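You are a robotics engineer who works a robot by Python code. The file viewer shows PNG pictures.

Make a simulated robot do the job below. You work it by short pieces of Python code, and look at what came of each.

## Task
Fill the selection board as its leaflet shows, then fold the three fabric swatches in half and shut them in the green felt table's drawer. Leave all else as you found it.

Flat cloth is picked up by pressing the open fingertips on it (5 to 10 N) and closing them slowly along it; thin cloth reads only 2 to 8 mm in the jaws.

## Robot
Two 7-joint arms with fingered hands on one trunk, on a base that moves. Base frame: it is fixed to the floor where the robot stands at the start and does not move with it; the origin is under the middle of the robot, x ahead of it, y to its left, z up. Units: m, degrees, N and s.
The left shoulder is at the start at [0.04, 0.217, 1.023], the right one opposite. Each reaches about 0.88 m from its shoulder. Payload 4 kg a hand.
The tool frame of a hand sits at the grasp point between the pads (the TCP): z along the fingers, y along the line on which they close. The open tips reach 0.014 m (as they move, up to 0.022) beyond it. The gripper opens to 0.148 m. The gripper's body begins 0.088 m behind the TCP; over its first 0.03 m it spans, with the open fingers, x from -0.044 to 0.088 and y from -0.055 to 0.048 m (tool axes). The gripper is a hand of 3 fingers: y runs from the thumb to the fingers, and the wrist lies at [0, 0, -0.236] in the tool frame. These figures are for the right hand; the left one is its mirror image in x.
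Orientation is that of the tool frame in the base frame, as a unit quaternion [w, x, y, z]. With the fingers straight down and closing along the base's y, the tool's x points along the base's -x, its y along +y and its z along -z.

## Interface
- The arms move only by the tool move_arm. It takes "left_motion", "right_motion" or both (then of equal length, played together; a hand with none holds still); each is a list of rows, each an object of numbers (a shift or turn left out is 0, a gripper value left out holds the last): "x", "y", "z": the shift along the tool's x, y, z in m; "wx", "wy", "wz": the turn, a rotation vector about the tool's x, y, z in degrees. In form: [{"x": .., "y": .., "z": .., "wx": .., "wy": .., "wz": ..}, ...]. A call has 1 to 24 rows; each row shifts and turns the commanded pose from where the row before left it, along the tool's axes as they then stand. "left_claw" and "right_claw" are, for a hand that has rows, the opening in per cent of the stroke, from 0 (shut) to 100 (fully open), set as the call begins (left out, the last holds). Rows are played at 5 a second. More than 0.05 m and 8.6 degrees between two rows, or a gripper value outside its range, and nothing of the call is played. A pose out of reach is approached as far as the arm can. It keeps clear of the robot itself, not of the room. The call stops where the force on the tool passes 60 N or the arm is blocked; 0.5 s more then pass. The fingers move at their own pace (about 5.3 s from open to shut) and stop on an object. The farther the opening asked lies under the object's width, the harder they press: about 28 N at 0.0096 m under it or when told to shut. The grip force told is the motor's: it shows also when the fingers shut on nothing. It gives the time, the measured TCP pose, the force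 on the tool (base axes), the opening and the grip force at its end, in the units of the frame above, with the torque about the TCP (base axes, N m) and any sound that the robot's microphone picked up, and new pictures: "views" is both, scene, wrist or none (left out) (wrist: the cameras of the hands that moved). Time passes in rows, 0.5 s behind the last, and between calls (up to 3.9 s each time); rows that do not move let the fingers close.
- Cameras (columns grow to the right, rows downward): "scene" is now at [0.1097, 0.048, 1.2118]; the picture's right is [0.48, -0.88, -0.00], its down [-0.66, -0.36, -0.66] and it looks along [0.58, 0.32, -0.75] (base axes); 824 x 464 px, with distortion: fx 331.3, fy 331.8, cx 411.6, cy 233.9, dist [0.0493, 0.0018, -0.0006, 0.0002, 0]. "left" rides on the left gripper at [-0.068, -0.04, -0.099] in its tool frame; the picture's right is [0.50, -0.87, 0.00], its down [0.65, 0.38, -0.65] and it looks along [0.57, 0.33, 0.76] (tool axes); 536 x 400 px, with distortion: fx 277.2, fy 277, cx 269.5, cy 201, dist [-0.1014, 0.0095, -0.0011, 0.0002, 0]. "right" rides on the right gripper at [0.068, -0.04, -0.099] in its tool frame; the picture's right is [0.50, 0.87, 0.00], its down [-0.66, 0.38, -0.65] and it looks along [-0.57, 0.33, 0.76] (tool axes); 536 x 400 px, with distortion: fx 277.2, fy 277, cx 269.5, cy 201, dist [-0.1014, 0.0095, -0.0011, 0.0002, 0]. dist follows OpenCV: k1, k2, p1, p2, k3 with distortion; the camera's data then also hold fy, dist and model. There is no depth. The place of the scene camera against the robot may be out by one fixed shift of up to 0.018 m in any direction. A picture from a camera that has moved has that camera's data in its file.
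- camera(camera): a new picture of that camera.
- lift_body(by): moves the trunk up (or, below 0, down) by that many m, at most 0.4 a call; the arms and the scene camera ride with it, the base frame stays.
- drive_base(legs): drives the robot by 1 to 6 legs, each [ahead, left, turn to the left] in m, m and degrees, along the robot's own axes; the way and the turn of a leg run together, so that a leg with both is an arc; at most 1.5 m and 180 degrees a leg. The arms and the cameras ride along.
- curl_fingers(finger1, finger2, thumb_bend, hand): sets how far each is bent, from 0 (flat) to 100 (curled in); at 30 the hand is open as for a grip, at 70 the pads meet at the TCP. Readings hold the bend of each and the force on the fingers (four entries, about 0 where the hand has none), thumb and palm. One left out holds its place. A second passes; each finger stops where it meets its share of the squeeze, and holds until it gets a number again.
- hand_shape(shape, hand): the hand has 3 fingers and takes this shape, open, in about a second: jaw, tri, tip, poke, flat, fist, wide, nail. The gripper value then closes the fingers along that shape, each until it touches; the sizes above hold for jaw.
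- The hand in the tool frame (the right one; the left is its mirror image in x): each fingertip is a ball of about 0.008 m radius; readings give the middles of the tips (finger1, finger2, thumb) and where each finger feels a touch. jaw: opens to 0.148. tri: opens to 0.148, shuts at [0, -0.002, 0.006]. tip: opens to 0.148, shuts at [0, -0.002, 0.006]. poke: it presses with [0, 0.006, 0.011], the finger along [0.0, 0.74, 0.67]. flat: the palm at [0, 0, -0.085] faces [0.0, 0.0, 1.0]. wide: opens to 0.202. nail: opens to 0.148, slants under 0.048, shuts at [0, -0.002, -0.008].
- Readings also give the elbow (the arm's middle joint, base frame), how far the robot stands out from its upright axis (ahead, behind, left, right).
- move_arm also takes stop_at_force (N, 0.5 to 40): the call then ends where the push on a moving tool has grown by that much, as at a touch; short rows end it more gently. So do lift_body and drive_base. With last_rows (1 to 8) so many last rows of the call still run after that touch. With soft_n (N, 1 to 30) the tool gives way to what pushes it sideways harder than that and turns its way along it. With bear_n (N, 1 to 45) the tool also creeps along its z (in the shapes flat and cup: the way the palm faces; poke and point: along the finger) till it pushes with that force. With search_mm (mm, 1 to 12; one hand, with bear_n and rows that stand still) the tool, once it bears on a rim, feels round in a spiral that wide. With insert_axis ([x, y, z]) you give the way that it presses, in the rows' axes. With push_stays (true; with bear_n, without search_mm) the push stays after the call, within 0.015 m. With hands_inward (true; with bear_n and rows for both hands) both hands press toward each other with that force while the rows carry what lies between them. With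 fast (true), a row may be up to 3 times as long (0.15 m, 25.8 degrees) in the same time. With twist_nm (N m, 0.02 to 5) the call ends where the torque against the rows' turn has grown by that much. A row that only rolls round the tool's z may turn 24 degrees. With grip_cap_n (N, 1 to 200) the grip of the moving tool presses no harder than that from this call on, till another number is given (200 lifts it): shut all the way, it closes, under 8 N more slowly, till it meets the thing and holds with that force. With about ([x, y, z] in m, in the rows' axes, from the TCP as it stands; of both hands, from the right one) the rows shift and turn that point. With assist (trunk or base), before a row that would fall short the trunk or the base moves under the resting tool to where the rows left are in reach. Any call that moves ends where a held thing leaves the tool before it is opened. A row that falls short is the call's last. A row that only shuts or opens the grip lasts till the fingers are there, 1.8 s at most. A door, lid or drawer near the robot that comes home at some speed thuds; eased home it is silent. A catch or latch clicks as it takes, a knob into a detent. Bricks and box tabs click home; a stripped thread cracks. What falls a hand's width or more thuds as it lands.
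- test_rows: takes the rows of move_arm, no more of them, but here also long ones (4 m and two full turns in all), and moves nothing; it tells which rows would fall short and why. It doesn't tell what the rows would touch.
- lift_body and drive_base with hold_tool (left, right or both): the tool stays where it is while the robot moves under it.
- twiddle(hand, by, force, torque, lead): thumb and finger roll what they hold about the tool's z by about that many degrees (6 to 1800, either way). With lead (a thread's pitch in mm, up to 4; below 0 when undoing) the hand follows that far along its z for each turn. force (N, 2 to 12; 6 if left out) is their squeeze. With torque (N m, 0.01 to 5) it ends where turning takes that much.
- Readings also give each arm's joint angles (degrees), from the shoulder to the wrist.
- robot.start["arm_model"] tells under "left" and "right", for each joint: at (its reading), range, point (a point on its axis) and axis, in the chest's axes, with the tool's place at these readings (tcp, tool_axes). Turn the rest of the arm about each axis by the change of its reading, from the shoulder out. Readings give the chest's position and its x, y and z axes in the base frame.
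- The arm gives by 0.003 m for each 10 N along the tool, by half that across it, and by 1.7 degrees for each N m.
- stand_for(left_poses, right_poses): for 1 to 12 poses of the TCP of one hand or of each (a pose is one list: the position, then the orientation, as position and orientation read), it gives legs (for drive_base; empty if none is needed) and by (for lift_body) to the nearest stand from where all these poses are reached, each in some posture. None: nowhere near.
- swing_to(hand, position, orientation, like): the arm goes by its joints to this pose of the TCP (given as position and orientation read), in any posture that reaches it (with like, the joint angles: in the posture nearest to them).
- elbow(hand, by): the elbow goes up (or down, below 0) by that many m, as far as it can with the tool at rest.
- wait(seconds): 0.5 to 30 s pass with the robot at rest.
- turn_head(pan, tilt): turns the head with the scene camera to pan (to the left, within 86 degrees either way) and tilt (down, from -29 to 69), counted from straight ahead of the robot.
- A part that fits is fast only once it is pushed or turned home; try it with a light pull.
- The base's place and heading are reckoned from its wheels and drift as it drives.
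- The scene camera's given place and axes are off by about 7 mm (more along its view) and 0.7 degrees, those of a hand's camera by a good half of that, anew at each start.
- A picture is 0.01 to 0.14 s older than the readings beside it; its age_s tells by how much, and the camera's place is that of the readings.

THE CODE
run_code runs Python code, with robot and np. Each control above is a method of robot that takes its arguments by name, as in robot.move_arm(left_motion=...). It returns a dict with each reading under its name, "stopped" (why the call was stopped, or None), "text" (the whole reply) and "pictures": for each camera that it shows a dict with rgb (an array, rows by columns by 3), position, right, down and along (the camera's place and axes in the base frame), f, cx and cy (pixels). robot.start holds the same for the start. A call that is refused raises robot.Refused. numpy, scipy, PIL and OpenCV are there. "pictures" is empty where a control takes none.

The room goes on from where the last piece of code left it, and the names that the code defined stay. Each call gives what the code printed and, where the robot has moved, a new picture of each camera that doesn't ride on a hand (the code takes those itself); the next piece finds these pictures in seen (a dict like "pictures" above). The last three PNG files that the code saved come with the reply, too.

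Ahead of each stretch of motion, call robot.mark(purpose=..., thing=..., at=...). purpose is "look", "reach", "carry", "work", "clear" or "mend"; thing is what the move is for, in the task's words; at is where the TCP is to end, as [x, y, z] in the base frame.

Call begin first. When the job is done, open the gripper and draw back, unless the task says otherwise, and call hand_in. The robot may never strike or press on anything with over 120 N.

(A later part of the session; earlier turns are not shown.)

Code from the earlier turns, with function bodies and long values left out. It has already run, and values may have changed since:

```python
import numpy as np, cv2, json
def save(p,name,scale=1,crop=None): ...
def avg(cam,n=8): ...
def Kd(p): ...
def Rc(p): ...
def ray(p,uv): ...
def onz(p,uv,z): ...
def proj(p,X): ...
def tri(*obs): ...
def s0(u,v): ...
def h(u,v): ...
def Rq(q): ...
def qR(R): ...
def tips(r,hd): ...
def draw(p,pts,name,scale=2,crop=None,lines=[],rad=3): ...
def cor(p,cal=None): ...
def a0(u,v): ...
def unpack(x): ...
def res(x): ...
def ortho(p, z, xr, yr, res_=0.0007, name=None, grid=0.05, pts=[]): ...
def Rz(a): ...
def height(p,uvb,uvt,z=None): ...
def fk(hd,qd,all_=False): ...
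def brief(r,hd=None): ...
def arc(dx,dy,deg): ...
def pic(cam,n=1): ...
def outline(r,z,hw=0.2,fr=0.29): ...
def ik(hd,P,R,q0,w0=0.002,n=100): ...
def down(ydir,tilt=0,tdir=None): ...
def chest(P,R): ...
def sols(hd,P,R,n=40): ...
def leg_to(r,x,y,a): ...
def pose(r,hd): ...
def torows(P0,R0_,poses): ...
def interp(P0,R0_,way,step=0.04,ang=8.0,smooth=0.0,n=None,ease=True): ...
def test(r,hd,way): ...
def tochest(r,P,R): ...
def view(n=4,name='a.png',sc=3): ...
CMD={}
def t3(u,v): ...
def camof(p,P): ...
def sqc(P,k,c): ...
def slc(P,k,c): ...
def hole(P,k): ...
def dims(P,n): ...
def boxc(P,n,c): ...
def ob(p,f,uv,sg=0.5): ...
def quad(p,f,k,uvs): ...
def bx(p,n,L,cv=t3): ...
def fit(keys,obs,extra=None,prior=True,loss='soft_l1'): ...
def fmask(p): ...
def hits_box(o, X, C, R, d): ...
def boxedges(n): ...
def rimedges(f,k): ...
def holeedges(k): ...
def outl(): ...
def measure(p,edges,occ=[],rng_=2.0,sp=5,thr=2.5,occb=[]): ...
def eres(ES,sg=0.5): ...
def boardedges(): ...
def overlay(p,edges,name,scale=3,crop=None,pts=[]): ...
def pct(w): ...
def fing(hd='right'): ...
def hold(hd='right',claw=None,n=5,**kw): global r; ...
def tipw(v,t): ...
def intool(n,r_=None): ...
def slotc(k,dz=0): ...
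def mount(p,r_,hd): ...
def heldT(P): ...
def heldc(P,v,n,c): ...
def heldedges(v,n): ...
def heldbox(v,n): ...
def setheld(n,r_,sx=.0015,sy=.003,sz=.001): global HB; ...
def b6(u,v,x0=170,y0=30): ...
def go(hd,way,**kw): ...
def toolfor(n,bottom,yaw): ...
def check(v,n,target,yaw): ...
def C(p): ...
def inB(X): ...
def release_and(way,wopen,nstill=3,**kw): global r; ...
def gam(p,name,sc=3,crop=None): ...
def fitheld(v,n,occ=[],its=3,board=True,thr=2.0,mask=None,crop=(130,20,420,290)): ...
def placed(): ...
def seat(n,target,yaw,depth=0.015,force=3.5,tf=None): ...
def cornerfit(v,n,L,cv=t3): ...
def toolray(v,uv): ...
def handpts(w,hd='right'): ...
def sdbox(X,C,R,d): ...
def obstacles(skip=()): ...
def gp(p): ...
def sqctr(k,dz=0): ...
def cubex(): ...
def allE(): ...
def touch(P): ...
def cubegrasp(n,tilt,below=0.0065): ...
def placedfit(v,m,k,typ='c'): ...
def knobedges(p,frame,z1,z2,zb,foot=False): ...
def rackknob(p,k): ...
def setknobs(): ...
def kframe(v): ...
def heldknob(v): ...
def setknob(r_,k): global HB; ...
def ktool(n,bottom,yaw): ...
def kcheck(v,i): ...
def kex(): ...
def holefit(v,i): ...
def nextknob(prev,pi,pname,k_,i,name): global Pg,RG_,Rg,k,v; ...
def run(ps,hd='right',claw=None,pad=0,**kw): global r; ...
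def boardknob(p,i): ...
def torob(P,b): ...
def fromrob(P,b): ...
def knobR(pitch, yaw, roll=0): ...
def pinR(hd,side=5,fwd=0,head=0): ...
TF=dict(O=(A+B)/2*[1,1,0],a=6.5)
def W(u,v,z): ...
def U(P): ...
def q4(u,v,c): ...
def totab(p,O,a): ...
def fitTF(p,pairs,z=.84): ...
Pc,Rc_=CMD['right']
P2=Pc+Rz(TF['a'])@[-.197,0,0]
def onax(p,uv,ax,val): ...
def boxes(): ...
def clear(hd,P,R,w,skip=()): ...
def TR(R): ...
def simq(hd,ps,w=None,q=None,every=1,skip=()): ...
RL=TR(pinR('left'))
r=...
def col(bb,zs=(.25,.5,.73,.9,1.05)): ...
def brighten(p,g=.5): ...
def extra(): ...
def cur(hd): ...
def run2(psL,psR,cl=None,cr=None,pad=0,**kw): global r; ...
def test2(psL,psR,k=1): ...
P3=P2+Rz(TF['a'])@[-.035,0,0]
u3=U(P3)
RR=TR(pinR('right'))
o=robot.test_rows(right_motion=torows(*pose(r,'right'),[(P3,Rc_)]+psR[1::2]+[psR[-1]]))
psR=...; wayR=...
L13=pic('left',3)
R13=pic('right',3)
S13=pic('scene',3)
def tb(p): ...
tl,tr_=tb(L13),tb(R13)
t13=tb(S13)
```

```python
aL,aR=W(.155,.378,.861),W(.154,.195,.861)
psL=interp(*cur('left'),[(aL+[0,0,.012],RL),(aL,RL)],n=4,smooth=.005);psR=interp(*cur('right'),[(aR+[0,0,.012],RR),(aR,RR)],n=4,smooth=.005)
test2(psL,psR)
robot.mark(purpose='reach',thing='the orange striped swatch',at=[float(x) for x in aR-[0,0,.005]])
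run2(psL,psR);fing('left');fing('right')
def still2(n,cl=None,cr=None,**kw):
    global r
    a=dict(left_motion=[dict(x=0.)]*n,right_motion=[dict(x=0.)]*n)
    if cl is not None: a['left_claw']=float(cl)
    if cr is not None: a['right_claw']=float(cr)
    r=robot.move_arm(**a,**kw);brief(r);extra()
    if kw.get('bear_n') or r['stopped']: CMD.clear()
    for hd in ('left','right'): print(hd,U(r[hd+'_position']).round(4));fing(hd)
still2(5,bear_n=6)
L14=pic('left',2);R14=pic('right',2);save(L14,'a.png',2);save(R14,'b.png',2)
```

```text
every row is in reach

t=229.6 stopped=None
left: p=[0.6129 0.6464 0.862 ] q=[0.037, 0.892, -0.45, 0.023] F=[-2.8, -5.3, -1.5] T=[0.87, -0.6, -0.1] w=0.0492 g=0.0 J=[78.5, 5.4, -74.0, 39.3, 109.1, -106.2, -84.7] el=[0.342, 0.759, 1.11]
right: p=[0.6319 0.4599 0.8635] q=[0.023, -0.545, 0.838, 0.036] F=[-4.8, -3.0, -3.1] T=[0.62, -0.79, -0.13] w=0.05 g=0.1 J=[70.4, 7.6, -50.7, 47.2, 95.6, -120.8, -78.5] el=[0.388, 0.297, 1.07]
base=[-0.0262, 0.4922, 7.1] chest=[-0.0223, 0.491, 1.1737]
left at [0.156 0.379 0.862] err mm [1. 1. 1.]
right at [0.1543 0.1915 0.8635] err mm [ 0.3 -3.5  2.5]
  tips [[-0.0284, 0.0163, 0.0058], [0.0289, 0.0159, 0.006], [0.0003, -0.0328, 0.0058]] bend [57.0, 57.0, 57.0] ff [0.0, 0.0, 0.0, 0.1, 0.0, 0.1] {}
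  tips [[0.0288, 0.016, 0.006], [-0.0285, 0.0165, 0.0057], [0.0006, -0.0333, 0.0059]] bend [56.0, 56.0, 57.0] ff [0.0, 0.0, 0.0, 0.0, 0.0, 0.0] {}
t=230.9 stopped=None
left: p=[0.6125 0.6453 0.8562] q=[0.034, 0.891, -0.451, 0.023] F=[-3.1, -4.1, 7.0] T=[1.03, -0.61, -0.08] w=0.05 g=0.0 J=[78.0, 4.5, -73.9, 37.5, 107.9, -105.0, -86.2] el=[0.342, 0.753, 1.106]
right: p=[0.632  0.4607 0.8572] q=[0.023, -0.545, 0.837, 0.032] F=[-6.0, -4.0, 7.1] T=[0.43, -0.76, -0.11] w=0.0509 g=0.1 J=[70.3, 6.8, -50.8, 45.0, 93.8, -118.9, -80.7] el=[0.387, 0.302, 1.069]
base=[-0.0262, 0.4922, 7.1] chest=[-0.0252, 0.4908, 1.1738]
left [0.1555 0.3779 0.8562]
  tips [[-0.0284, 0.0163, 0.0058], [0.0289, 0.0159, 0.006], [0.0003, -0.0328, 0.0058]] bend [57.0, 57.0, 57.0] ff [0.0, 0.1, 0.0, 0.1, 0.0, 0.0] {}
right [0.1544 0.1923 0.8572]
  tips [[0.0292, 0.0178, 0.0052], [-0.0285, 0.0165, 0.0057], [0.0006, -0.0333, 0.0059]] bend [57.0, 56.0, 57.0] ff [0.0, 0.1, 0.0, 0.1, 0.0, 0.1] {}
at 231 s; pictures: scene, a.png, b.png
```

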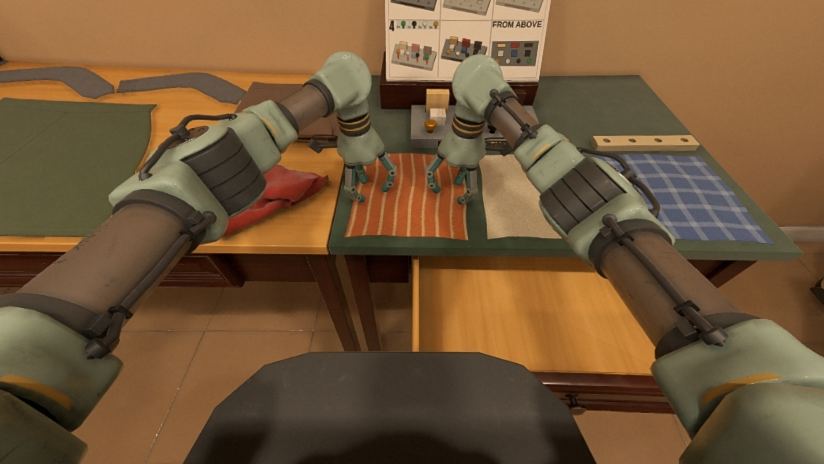

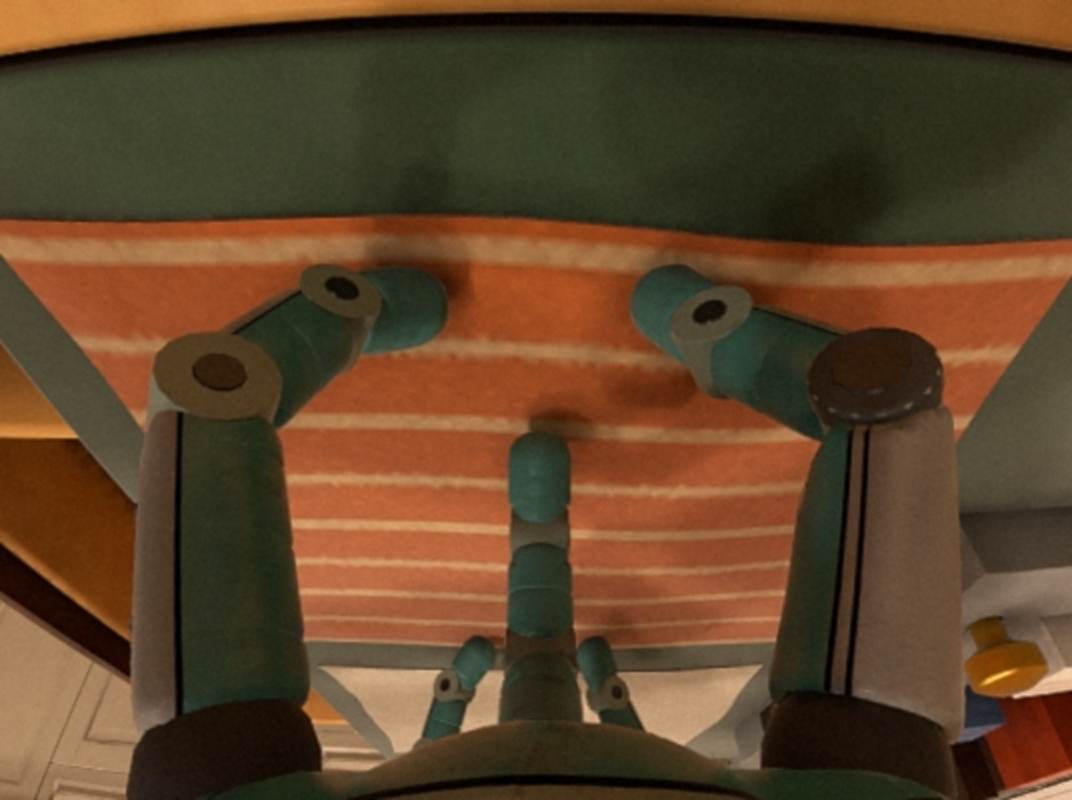

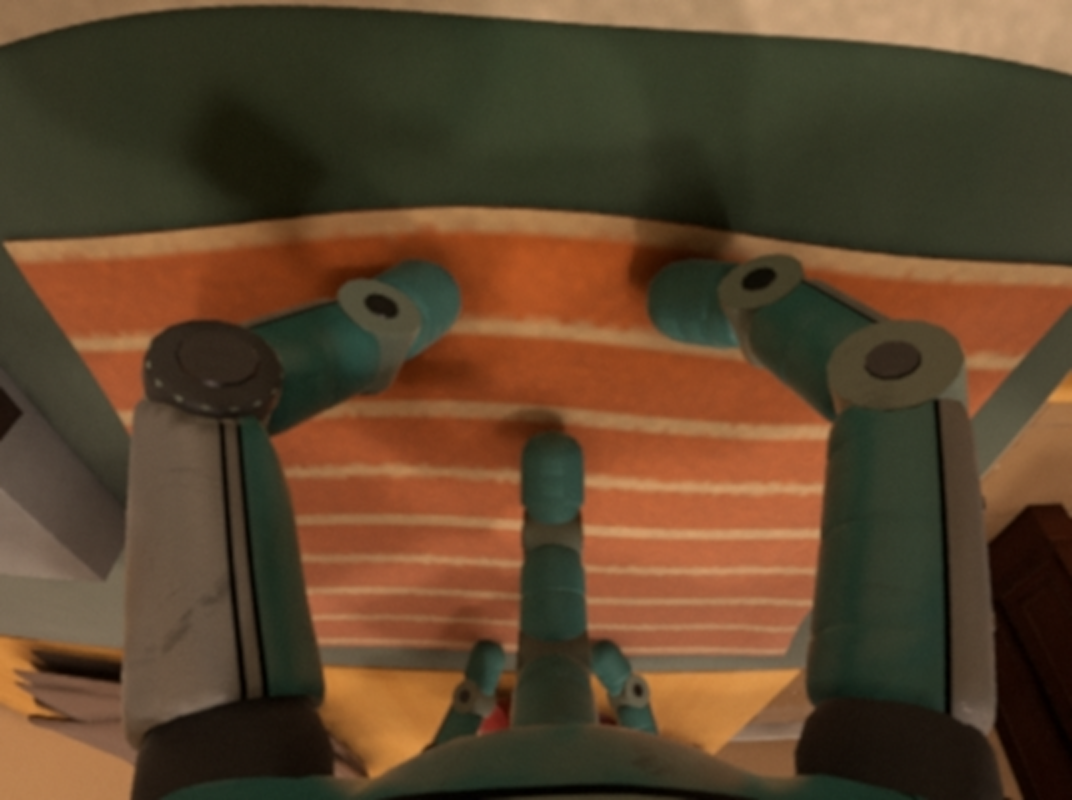

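```python
robot.mark(purpose='work',thing='pinch the orange swatch on its middle line',at=[float(x) for x in r['right_position']])
still2(11,cl=0,cr=0,bear_n=6,grip_cap_n=20)
L15=pic('left',2);R15=pic('right',2);save(L15,'a.png',2);save(R15,'b.png',2);S15=pic('scene',3);save(S15,'c.png',4,crop=(290,110,540,270))
```

```text
t=234.7 stopped=stopped in row 1 (left hand): the held thing left the tool; the commanded pose is now the measured one
left: p=[0.6149 0.6467 0.8496] q=[0.035, 0.892, -0.45, 0.023] F=[-2.2, -4.4, 3.6] T=[1.02, -0.84, -0.09] w=0.0 g=20.4 J=[77.6, 4.2, -73.7, 36.5, 107.1, -104.4, -87.2] el=[0.342, 0.752, 1.104]
right: p=[0.6344 0.4602 0.853 ] q=[0.022, -0.545, 0.838, 0.036] F=[-4.7, -5.7, 2.7] T=[0.68, -1.0, -0.13] w=0.0 g=20.2 J=[70.2, 6.7, -50.5, 44.2, 93.3, -118.2, -81.6] el=[0.387, 0.303, 1.068]
base=[-0.0261, 0.4922, 7.1] chest=[-0.023, 0.4908, 1.1737]
   ['stopped in row 1 (left hand): the held thing left the tool; the commanded pose is now the measured one']
left [0.158  0.3791 0.8496]
  tips [[0.0063, 0.0052, -0.0018], [-0.0207, -0.0122, -0.0108], [0.0, -0.0045, 0.0013]] bend [76.0, 85.0, 74.0] ff [0.1, 0.0, 0.0, 0.1, 0.0, 0.0] {}
right [0.1568 0.1916 0.853 ]
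  tips [[0.0038, 0.0076, -0.0001], [0.0214, -0.0117, -0.0103], [0.0006, -0.0065, 0.0022]] bend [72.0, 85.0, 70.0] ff [0.1, 0.1, 0.1, 0.0, 0.0, 0.1] {}
at 237 s; pictures: scene, a.png, b.png, c.png
```

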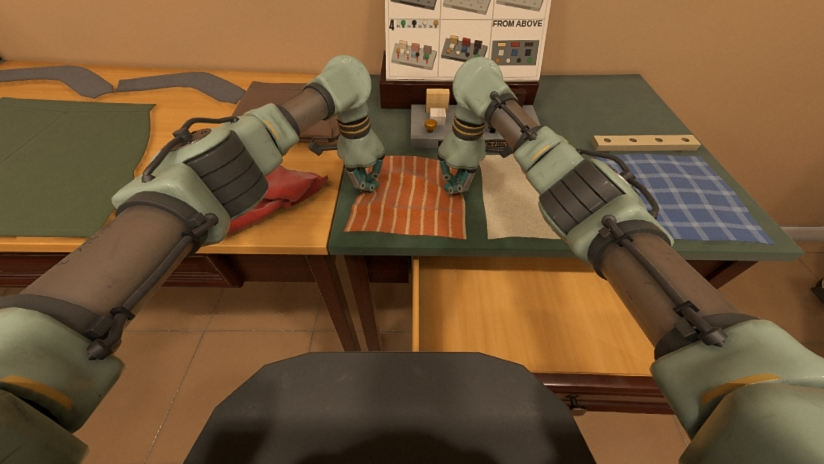

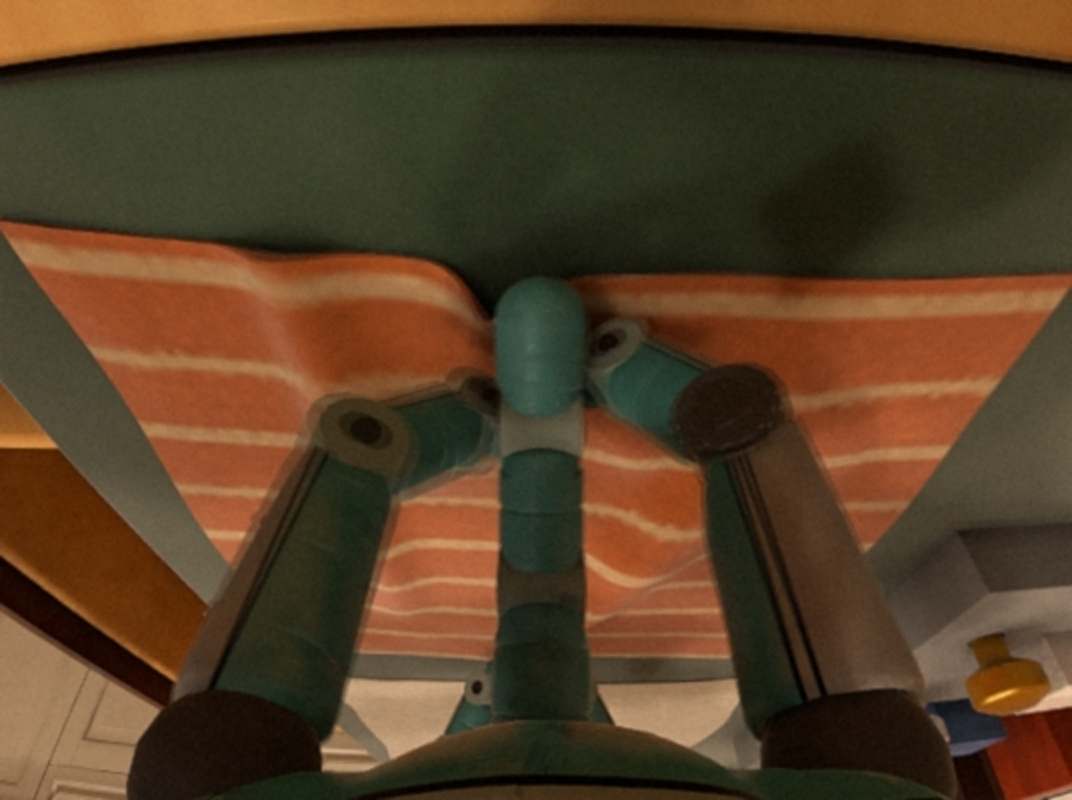

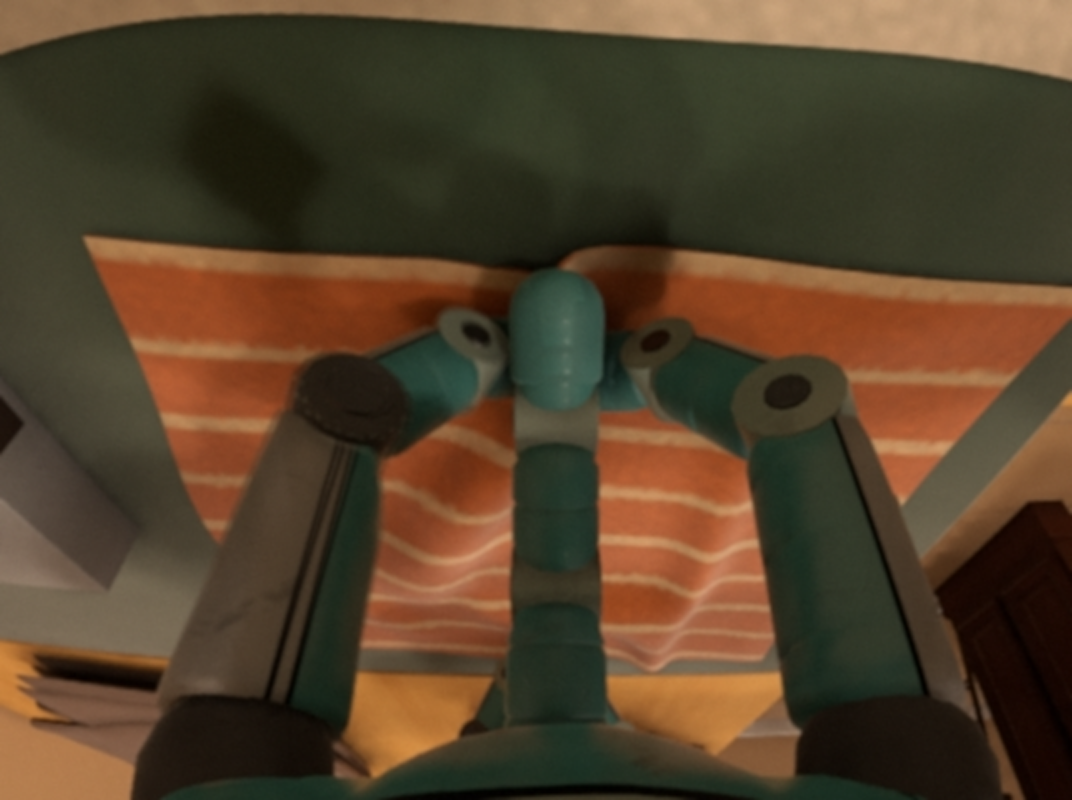

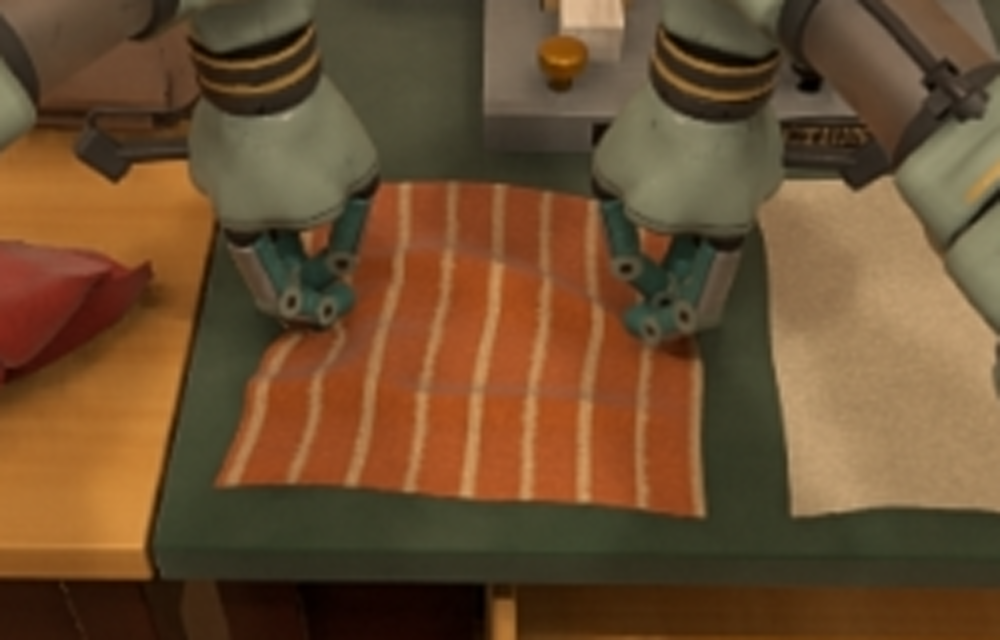

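```python
print(r['text'])
L16=pic('left',4);R16=pic('right',4);S16=pic('scene',8)
save(brighten(L16,.7),'a.png',5,crop=(170,100,380,280));save(brighten(R16,.7),'b.png',5,crop=(170,100,380,280));save(brighten(S16,.7),'c.png',9,crop=(335,150,495,245))
```

```text
time: 234.7
left_position: [0.6149, 0.6467, 0.8496]
left_orientation: [0.035, 0.892, -0.45, 0.023]
left_contact_force: [-2.2, -4.4, 3.6]
left_torque: [1.02, -0.84, -0.09]
left_width: 0.0
left_grip_force: 20.4
left_shape: jaw
left_bend: [76.0, 85.0, 74.0]
left_finger forces: [0.1, 0.0, 0.0, 0.1, 0.0, 0.0]
left_fingertips: [[0.0063, 0.0052, -0.0018], [-0.0207, -0.0122, -0.0108], [0.0, -0.0045, 0.0013]]
left_joint angles: [77.6, 4.2, -73.7, 36.5, 107.1, -104.4, -87.2]
left_elbow: [0.342, 0.752, 1.104]
right_position: [0.6344, 0.4602, 0.853]
right_orientation: [0.022, -0.545, 0.838, 0.036]
right_contact_force: [-4.7, -5.7, 2.7]
right_torque: [0.68, -1.0, -0.13]
right_width: 0.0
right_grip_force: 20.2
right_shape: jaw
right_bend: [72.0, 85.0, 70.0]
right_finger forces: [0.1, 0.1, 0.1, 0.0, 0.0, 0.1]
right_fingertips: [[0.0038, 0.0076, -0.0001], [0.0214, -0.0117, -0.0103], [0.0006, -0.0065, 0.0022]]
right_joint angles: [70.2, 6.7, -50.5, 44.2, 93.3, -118.2, -81.6]
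right_elbow: [0.387, 0.303, 1.068]
left joints allow a turn about the tool's z of: [80.0, -270.0]
right joints allow a turn about the tool's z of: [250.0, -90.0]
trunk travel left (down, up): [-0.345, 0.16]
robot x, y, heading: [-0.0261, 0.4922, 7.1]
stands out: [0.72, 0.28, 0.29, 0.32]
chest position: [-0.023, 0.4908, 1.1737]
chest axes: [[0.9927, 0.1205, -0.0052], [-0.1205, 0.9927, 0.0002], [0.0052, 0.0005, 1.0]]
head pan, tilt: [-0.1, 50.1]
stopped in row 1 (left hand): the held thing left the tool; the commanded pose is now the measured one
at 241 s; pictures: a.png, b.png, c.png
```

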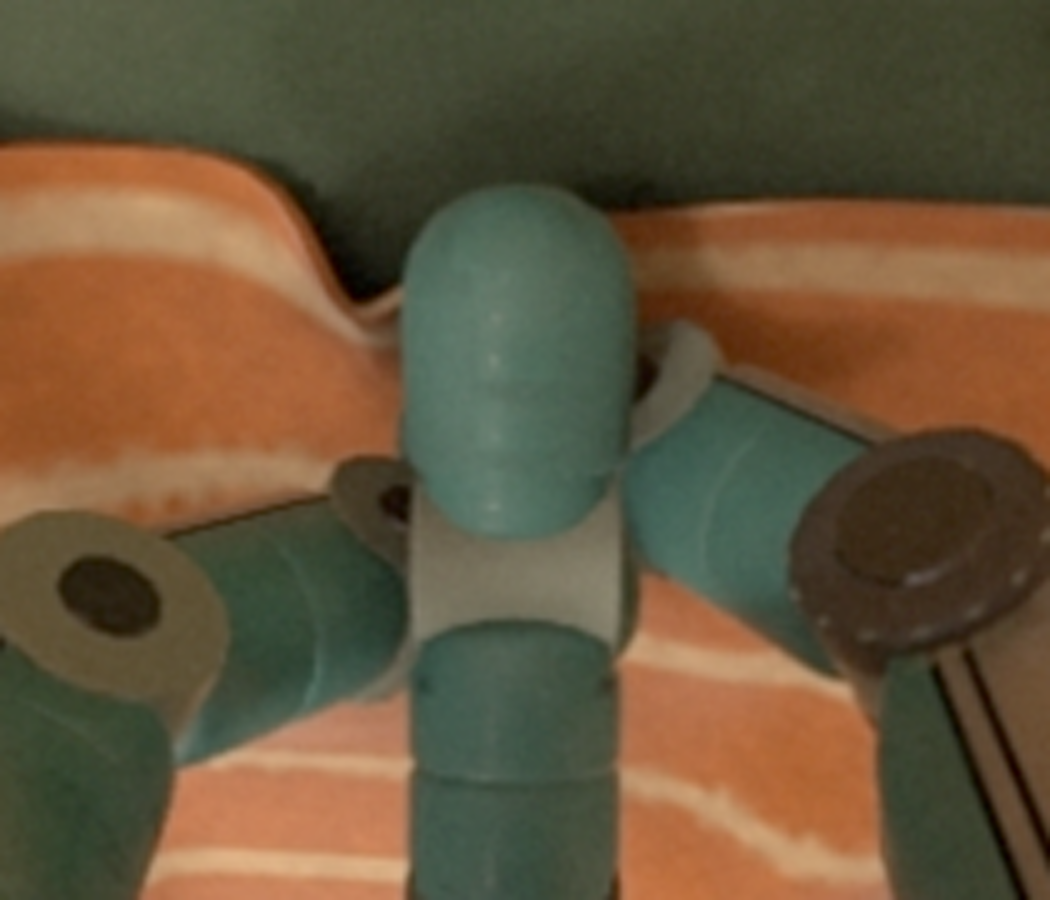

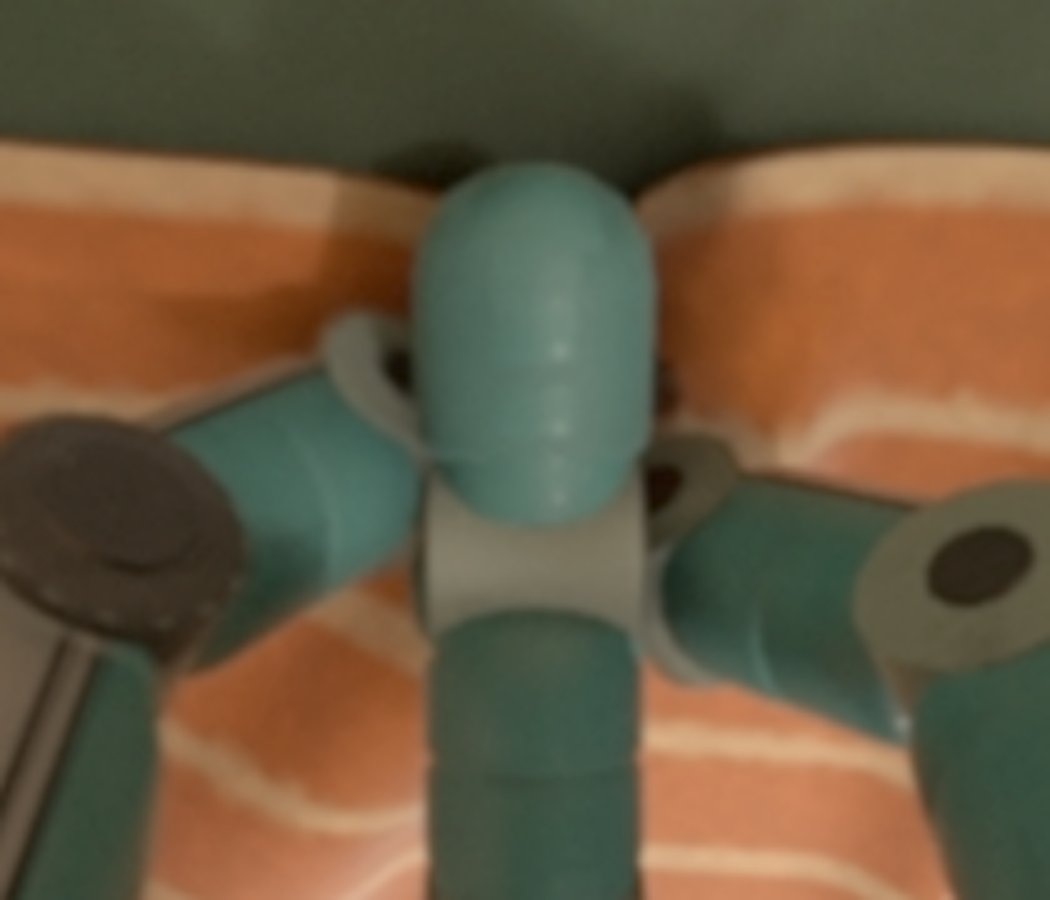

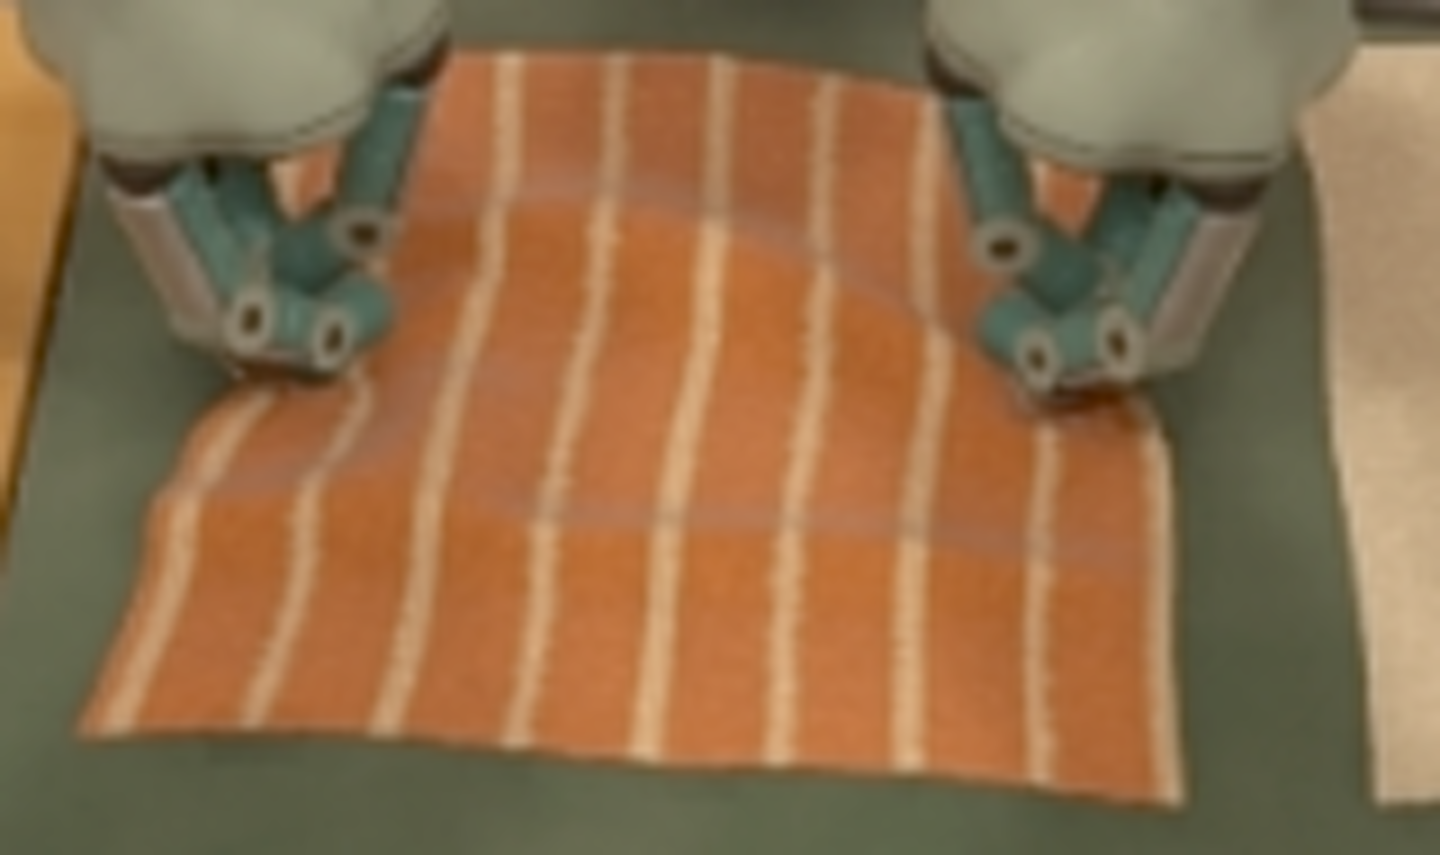

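```python
CMD.clear()
pl,_=pose(r,'left');pr,_=pose(r,'right')
psL=[(pl+[0,0,z],RL) for z in (.006,.014,.022,.03)];psR=[(pr+[0,0,z],RR) for z in (.006,.013,.02,.027)]
robot.mark(purpose='work',thing='lift the orange swatch by its middle line',at=[float(x) for x in psR[-1][0]])
run2(psL,psR);fing('left');fing('right')
L17=pic('left',2);R17=pic('right',2);S17=pic('scene',4)
save(brighten(L17,.7),'a.png',2);save(brighten(R17,.7),'b.png',2);save(brighten(S17,.7),'c.png',7,crop=(325,130,505,250))
```

```text
t=243.1 stopped=None
left: p=[0.6131 0.6461 0.8776] q=[0.037, 0.892, -0.45, 0.022] F=[-2.8, -5.8, -1.5] T=[0.96, -0.58, -0.1] w=0.0 g=2.6 J=[79.5, 5.7, -72.9, 40.5, 110.0, -108.7, -82.8] el=[0.343, 0.761, 1.116]
right: p=[0.6329 0.4607 0.8771] q=[0.021, -0.545, 0.838, 0.037] F=[-5.6, -2.9, -3.6] T=[0.63, -0.93, -0.16] w=0.0 g=3.0 J=[71.7, 7.3, -50.1, 46.6, 97.1, -122.9, -77.3] el=[0.39, 0.299, 1.078]
base=[-0.0262, 0.4922, 7.1] chest=[-0.0223, 0.4911, 1.1737]
left at [0.1562 0.3787 0.8776] err mm [-1.9 -0.4 -2. ]
right at [0.1553 0.1922 0.8771] err mm [-1.4  0.7 -2.9]
  tips [[-0.0074, 0.008, 0.0068], [-0.0092, -0.0047, -0.0027], [0.0004, -0.0083, 0.0071]] bend [69.0, 79.0, 70.0] ff [0.1, 0.0, 0.1, 0.0, 0.0, 0.1] {}
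  tips [[0.009, 0.0082, 0.0065], [0.011, -0.0034, -0.0035], [-0.0005, -0.0073, 0.0054]] bend [68.0, 79.0, 70.0] ff [0.1, 0.0, 0.1, 0.0, 0.0, 0.0] {}
at 243 s; pictures: scene, a.png, b.png, c.png
```

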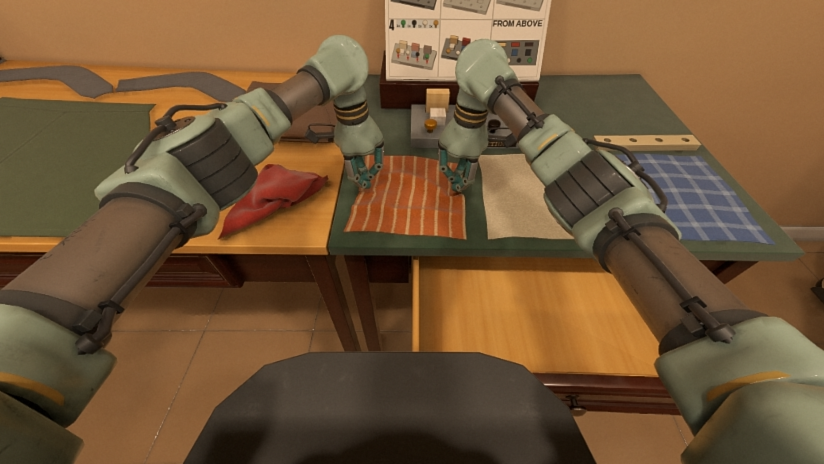

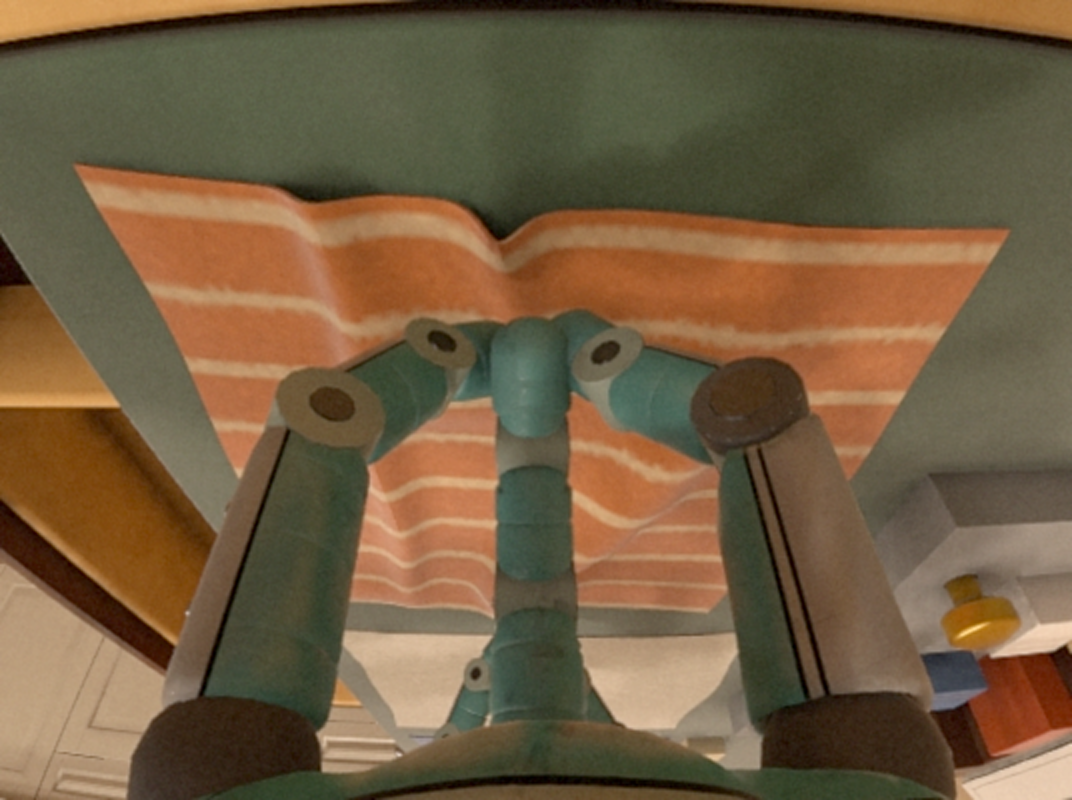

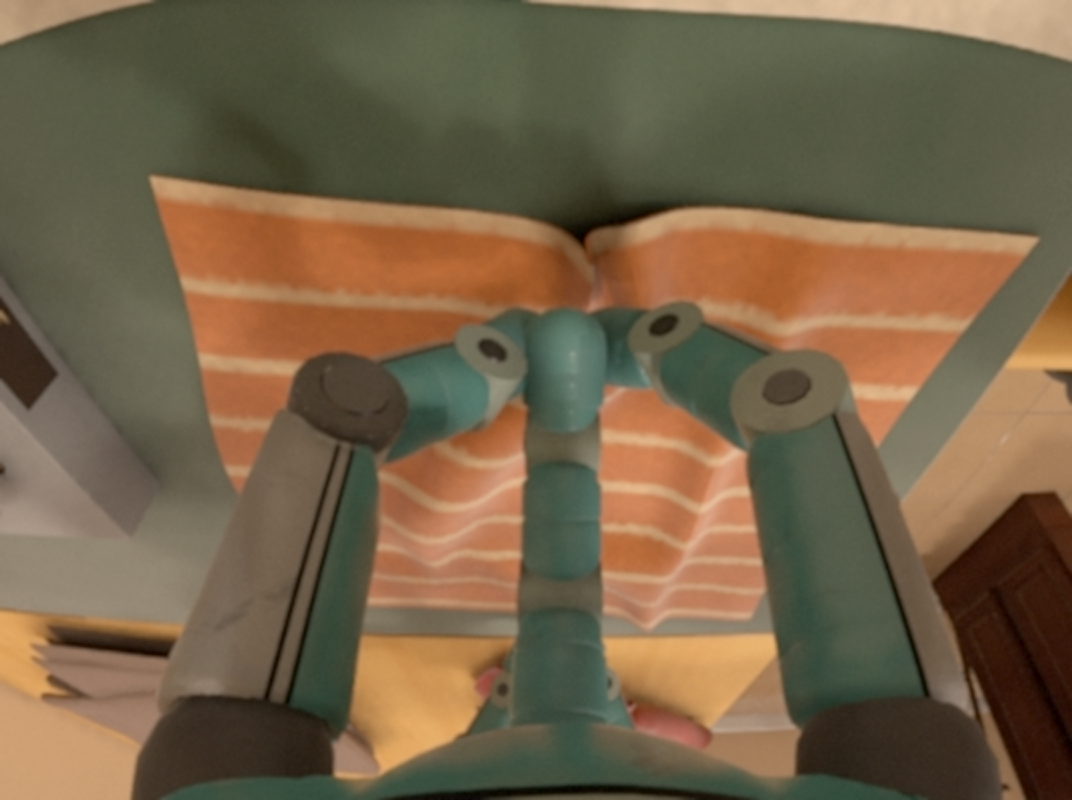

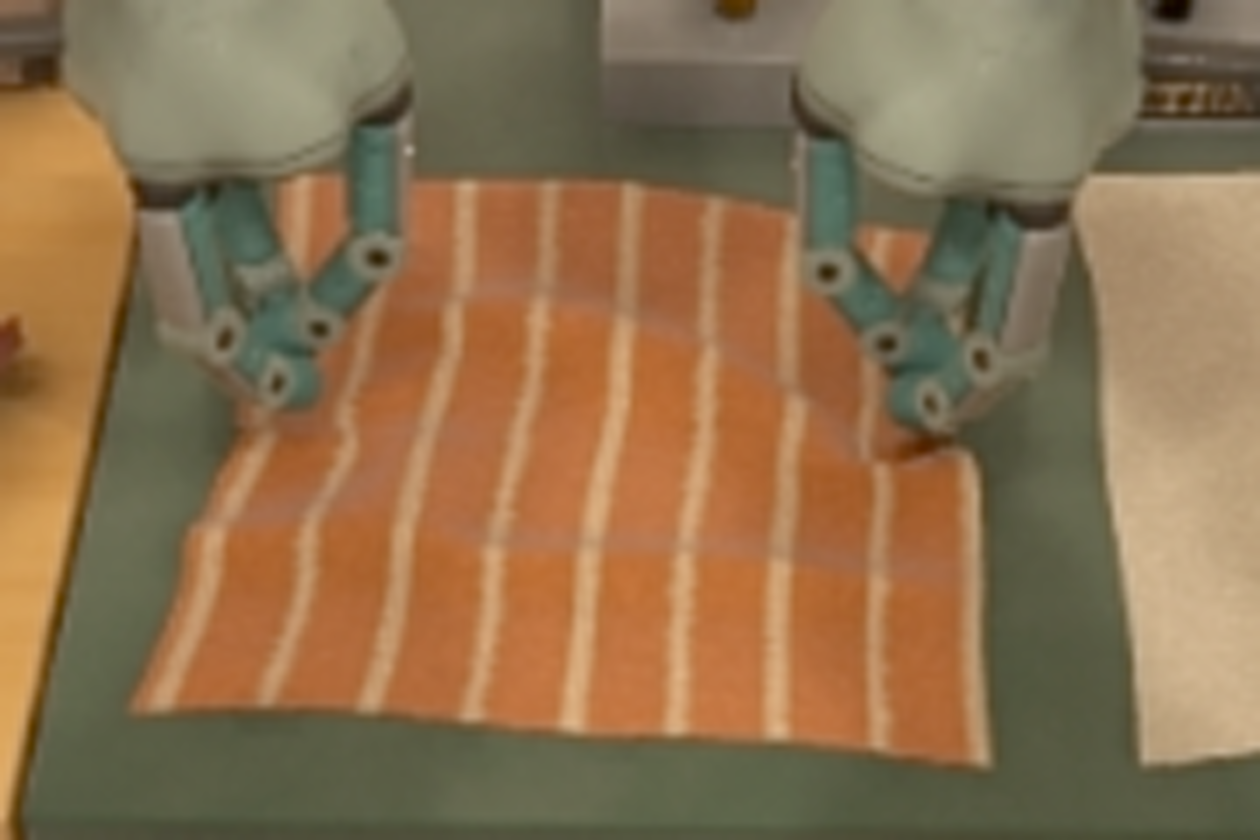

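```python
tl,tr_=tb(L17),tb(R17)
for n,uv,z in [('nl',(76,165),.842),('fl',(1008,230),.842),('ridge foot n',(445,200),.842),('ridge foot f',(560,210),.842),('crest',(502,240),.853),('ridge2',(305,200),.847)]: print('L',n,onax(tl,h(*uv),2,z))
for n,uv,z in [('fr',(149,176),.842),('nr',(1038,238),.842),('foot f',(520,216),.842),('foot n',(680,207),.842),('crest',(588,238),.853)]: print('R',n,onax(tr_,h(*uv),2,z))
print(tri((tl,h(502,240)),(tr_,h(565,626))),tri((tl,h(305,200)),(tr_,h(648,628))))
print(robot.start['text'].count('x'))
```

```text
L nl [0.0388 0.424  0.842 ]
L fl [0.281  0.4058 0.842 ]
L ridge foot n [0.131  0.4105 0.842 ]
L ridge foot f [0.1592 0.4076 0.842 ]
L crest [0.1453 0.4055 0.853 ]
L ridge2 [0.0982 0.4137 0.847 ]
R fr [0.2565 0.1544 0.842 ]
R nr [0.0223 0.172  0.842 ]
R foot f [0.1643 0.1688 0.842 ]
R foot n [0.1246 0.1665 0.842 ]
R crest [0.1479 0.169  0.853 ]
(array([0.1468, 0.4042, 0.8506]), [0.0017, 0.0017]) (array([0.1   , 0.4146, 0.8484]), [0.0011, 0.0011])
2
at 243 s; pictures: none, as the robot has not moved
```

```python
aL,aR=W(.150,.369,.860),W(.141,.205,.860)
hl,hr=cur('left')[0],cur('right')[0]
psL=[(hl+(aL+[0,0,.018]-hl)*t,RL) for t in np.linspace(.1,1,9)]+[(aL+[0,0,z],RL) for z in (.011,.004,0)]
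psR=[(hr+(aR+[0,0,.018]-hr)*t,RR) for t in np.linspace(.1,1,9)]+[(aR+[0,0,z],RR) for z in (.011,.004,0)]
robot.mark(purpose='mend',thing='pinch the orange swatch on its middle line again',at=[float(x) for x in aR])
run2(psL,psR,cl=pct(.06),cr=pct(.06));fing('left');fing('right')
still2(5,bear_n=6)
L18=pic('left',1);R18=pic('right',1);save(brighten(L18,.7),'a.png',2);save(brighten(R18,.7),'b.png',2)
```

```text
t=246.1 stopped=None
left: p=[0.6061 0.6349 0.858 ] q=[0.037, 0.892, -0.45, 0.022] F=[-3.6, -5.6, -0.6] T=[0.95, -0.73, -0.04] w=0.0591 g=0.2 J=[77.3, 5.7, -73.2, 42.8, 108.0, -106.8, -81.5] el=[0.34, 0.761, 1.103]
right: p=[0.6156 0.4721 0.8578] q=[0.021, -0.544, 0.838, 0.037] F=[-5.0, -4.0, -0.9] T=[0.67, -0.83, -0.13] w=0.0597 g=0.1 J=[68.3, 8.0, -51.1, 52.5, 97.0, -122.8, -73.3] el=[0.384, 0.294, 1.057]
base=[-0.0262, 0.4922, 7.1] chest=[-0.0227, 0.4909, 1.1737]
left at [0.148  0.3683 0.858 ] err mm [-2.  -0.7 -2. ]
right at [0.1394 0.2055 0.8578] err mm [-1.6  0.5 -2.2]
  tips [[-0.0331, 0.0184, 0.0065], [0.0327, 0.0194, 0.0052], [0.0006, -0.0378, 0.0064]] bend [54.0, 54.0, 54.0] ff [0.0, 0.0, 0.0, 0.0, 0.1, 0.1] {}
  tips [[0.0327, 0.0186, 0.006], [-0.033, 0.0184, 0.0062], [0.0, -0.038, 0.0065]] bend [54.0, 54.0, 54.0] ff [0.1, 0.0, 0.1, 0.1, 0.0, 0.0] {}
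t=247.4 stopped=None
left: p=[0.6062 0.6345 0.8561] q=[0.034, 0.892, -0.451, 0.022] F=[-2.8, -5.3, 7.8] T=[1.14, -0.58, -0.11] w=0.0599 g=0.1 J=[77.2, 5.0, -73.2, 41.5, 107.4, -106.3, -82.4] el=[0.341, 0.757, 1.102]
right: p=[0.615  0.4723 0.8572] q=[0.021, -0.545, 0.838, 0.035] F=[-6.1, -4.7, 5.5] T=[0.47, -0.8, -0.12] w=0.061 g=0.1 J=[68.4, 7.7, -51.1, 51.7, 96.4, -122.4, -73.9] el=[0.384, 0.297, 1.058]
base=[-0.0262, 0.4922, 7.1] chest=[-0.0249, 0.4905, 1.1738]
left [0.148  0.3679 0.8561]
  tips [[-0.0326, 0.0188, 0.0051], [0.0327, 0.0194, 0.0052], [0.0006, -0.0378, 0.0064]] bend [54.0, 54.0, 54.0] ff [0.0, 0.0, 0.1, 0.0, 0.0, 0.0] {}
right [0.1388 0.2057 0.8572]
  tips [[0.0327, 0.0186, 0.006], [-0.033, 0.0184, 0.0062], [0.0, -0.038, 0.0065]] bend [54.0, 54.0, 53.0] ff [0.2, 0.1, 0.0, 0.0, 0.0, 0.1] {'right_touch': [[0.0347, 0.014, 0.0143], None, None]}
at 247 s; pictures: scene, a.png, b.png
```

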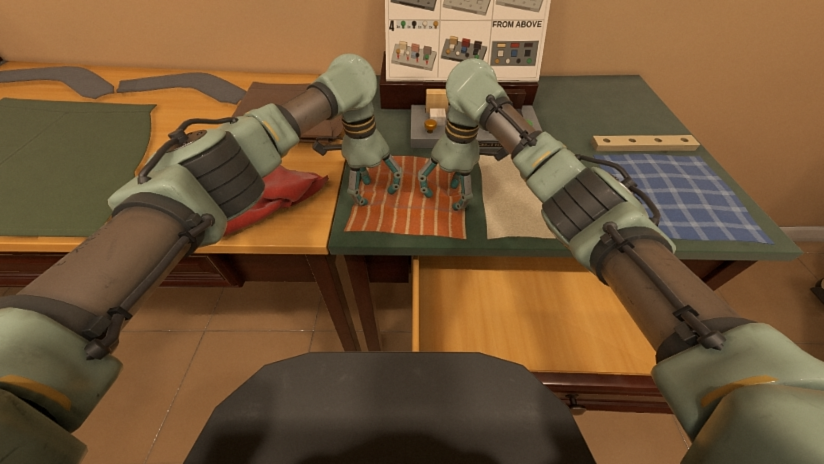

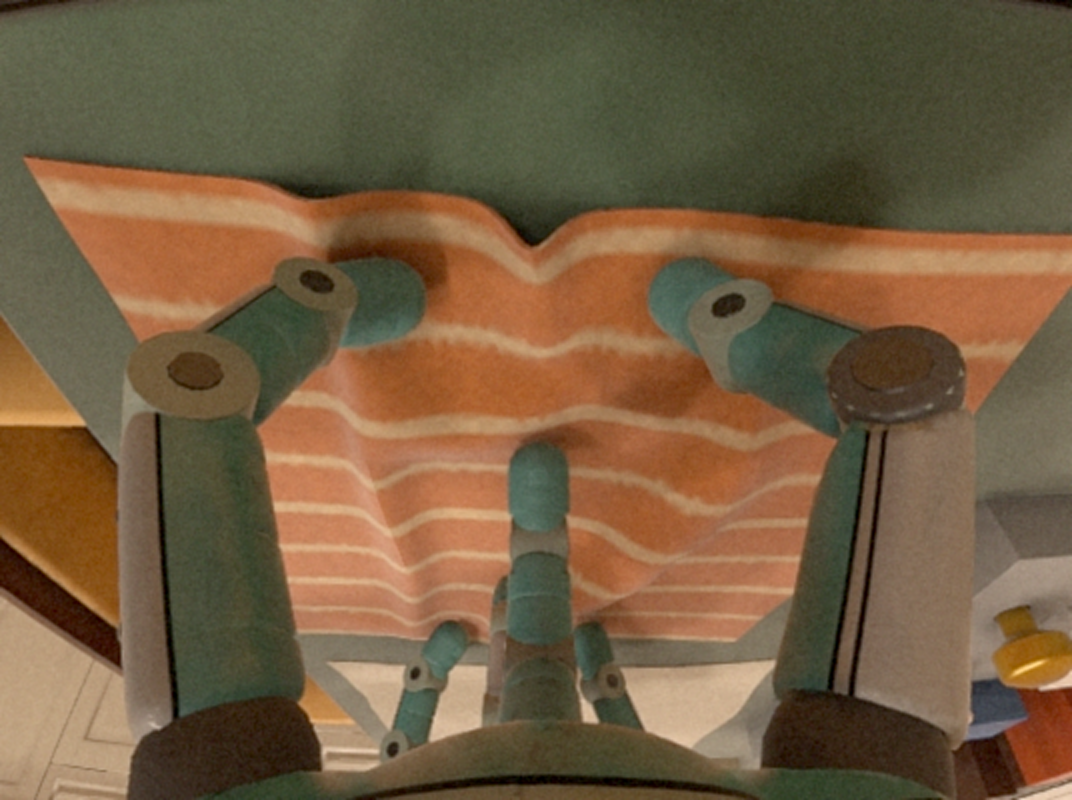

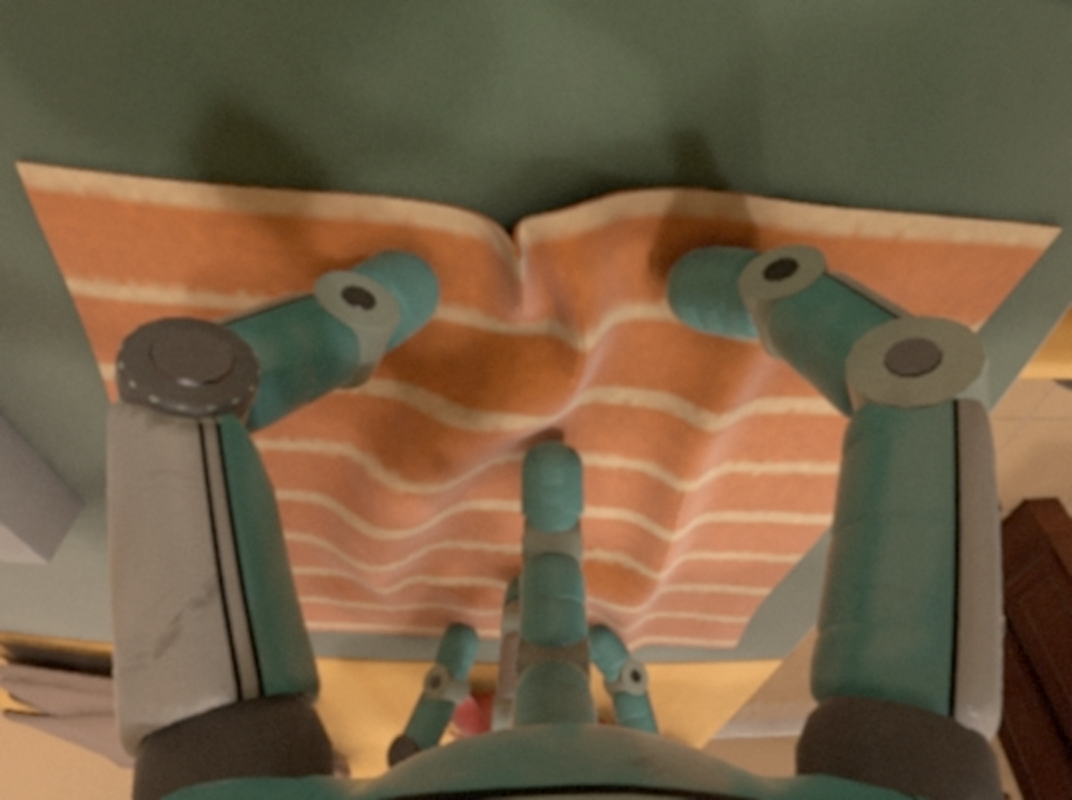

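```python
robot.mark(purpose='work',thing='pinch the orange swatch on its middle line',at=[float(x) for x in r['right_position']])
r=robot.curl_fingers(hand='right',finger1=63,thumb_bend=63);brief(r,'right');fing('right');extra()
R19=pic('right',1);save(brighten(R19,.7),'b.png',2)
```

```text
t=248.5 stopped=None
right: p=[0.6149 0.4708 0.8582] q=[0.015, -0.546, 0.837, 0.038] F=[-7.6, -6.4, 8.2] T=[0.43, -0.52, -0.09] w=0.0342 g=1.0 J=[68.8, 7.3, -51.0, 50.3, 96.9, -122.8, -74.5] el=[0.384, 0.299, 1.06]
base=[-0.0262, 0.4921, 7.1] chest=[-0.0254, 0.4902, 1.1738]
  tips [[0.0296, 0.0173, 0.0068], [-0.033, 0.0184, 0.0062], [0.0, -0.0216, 0.0062]] bend [55.0, 54.0, 63.0] ff [2.0, 0.0, 0.1, 0.1, 0.0, 0.0] {'right_touch': [[0.0335, 0.0135, 0.0172], None, None]}
at 249 s; pictures: scene, b.png
```

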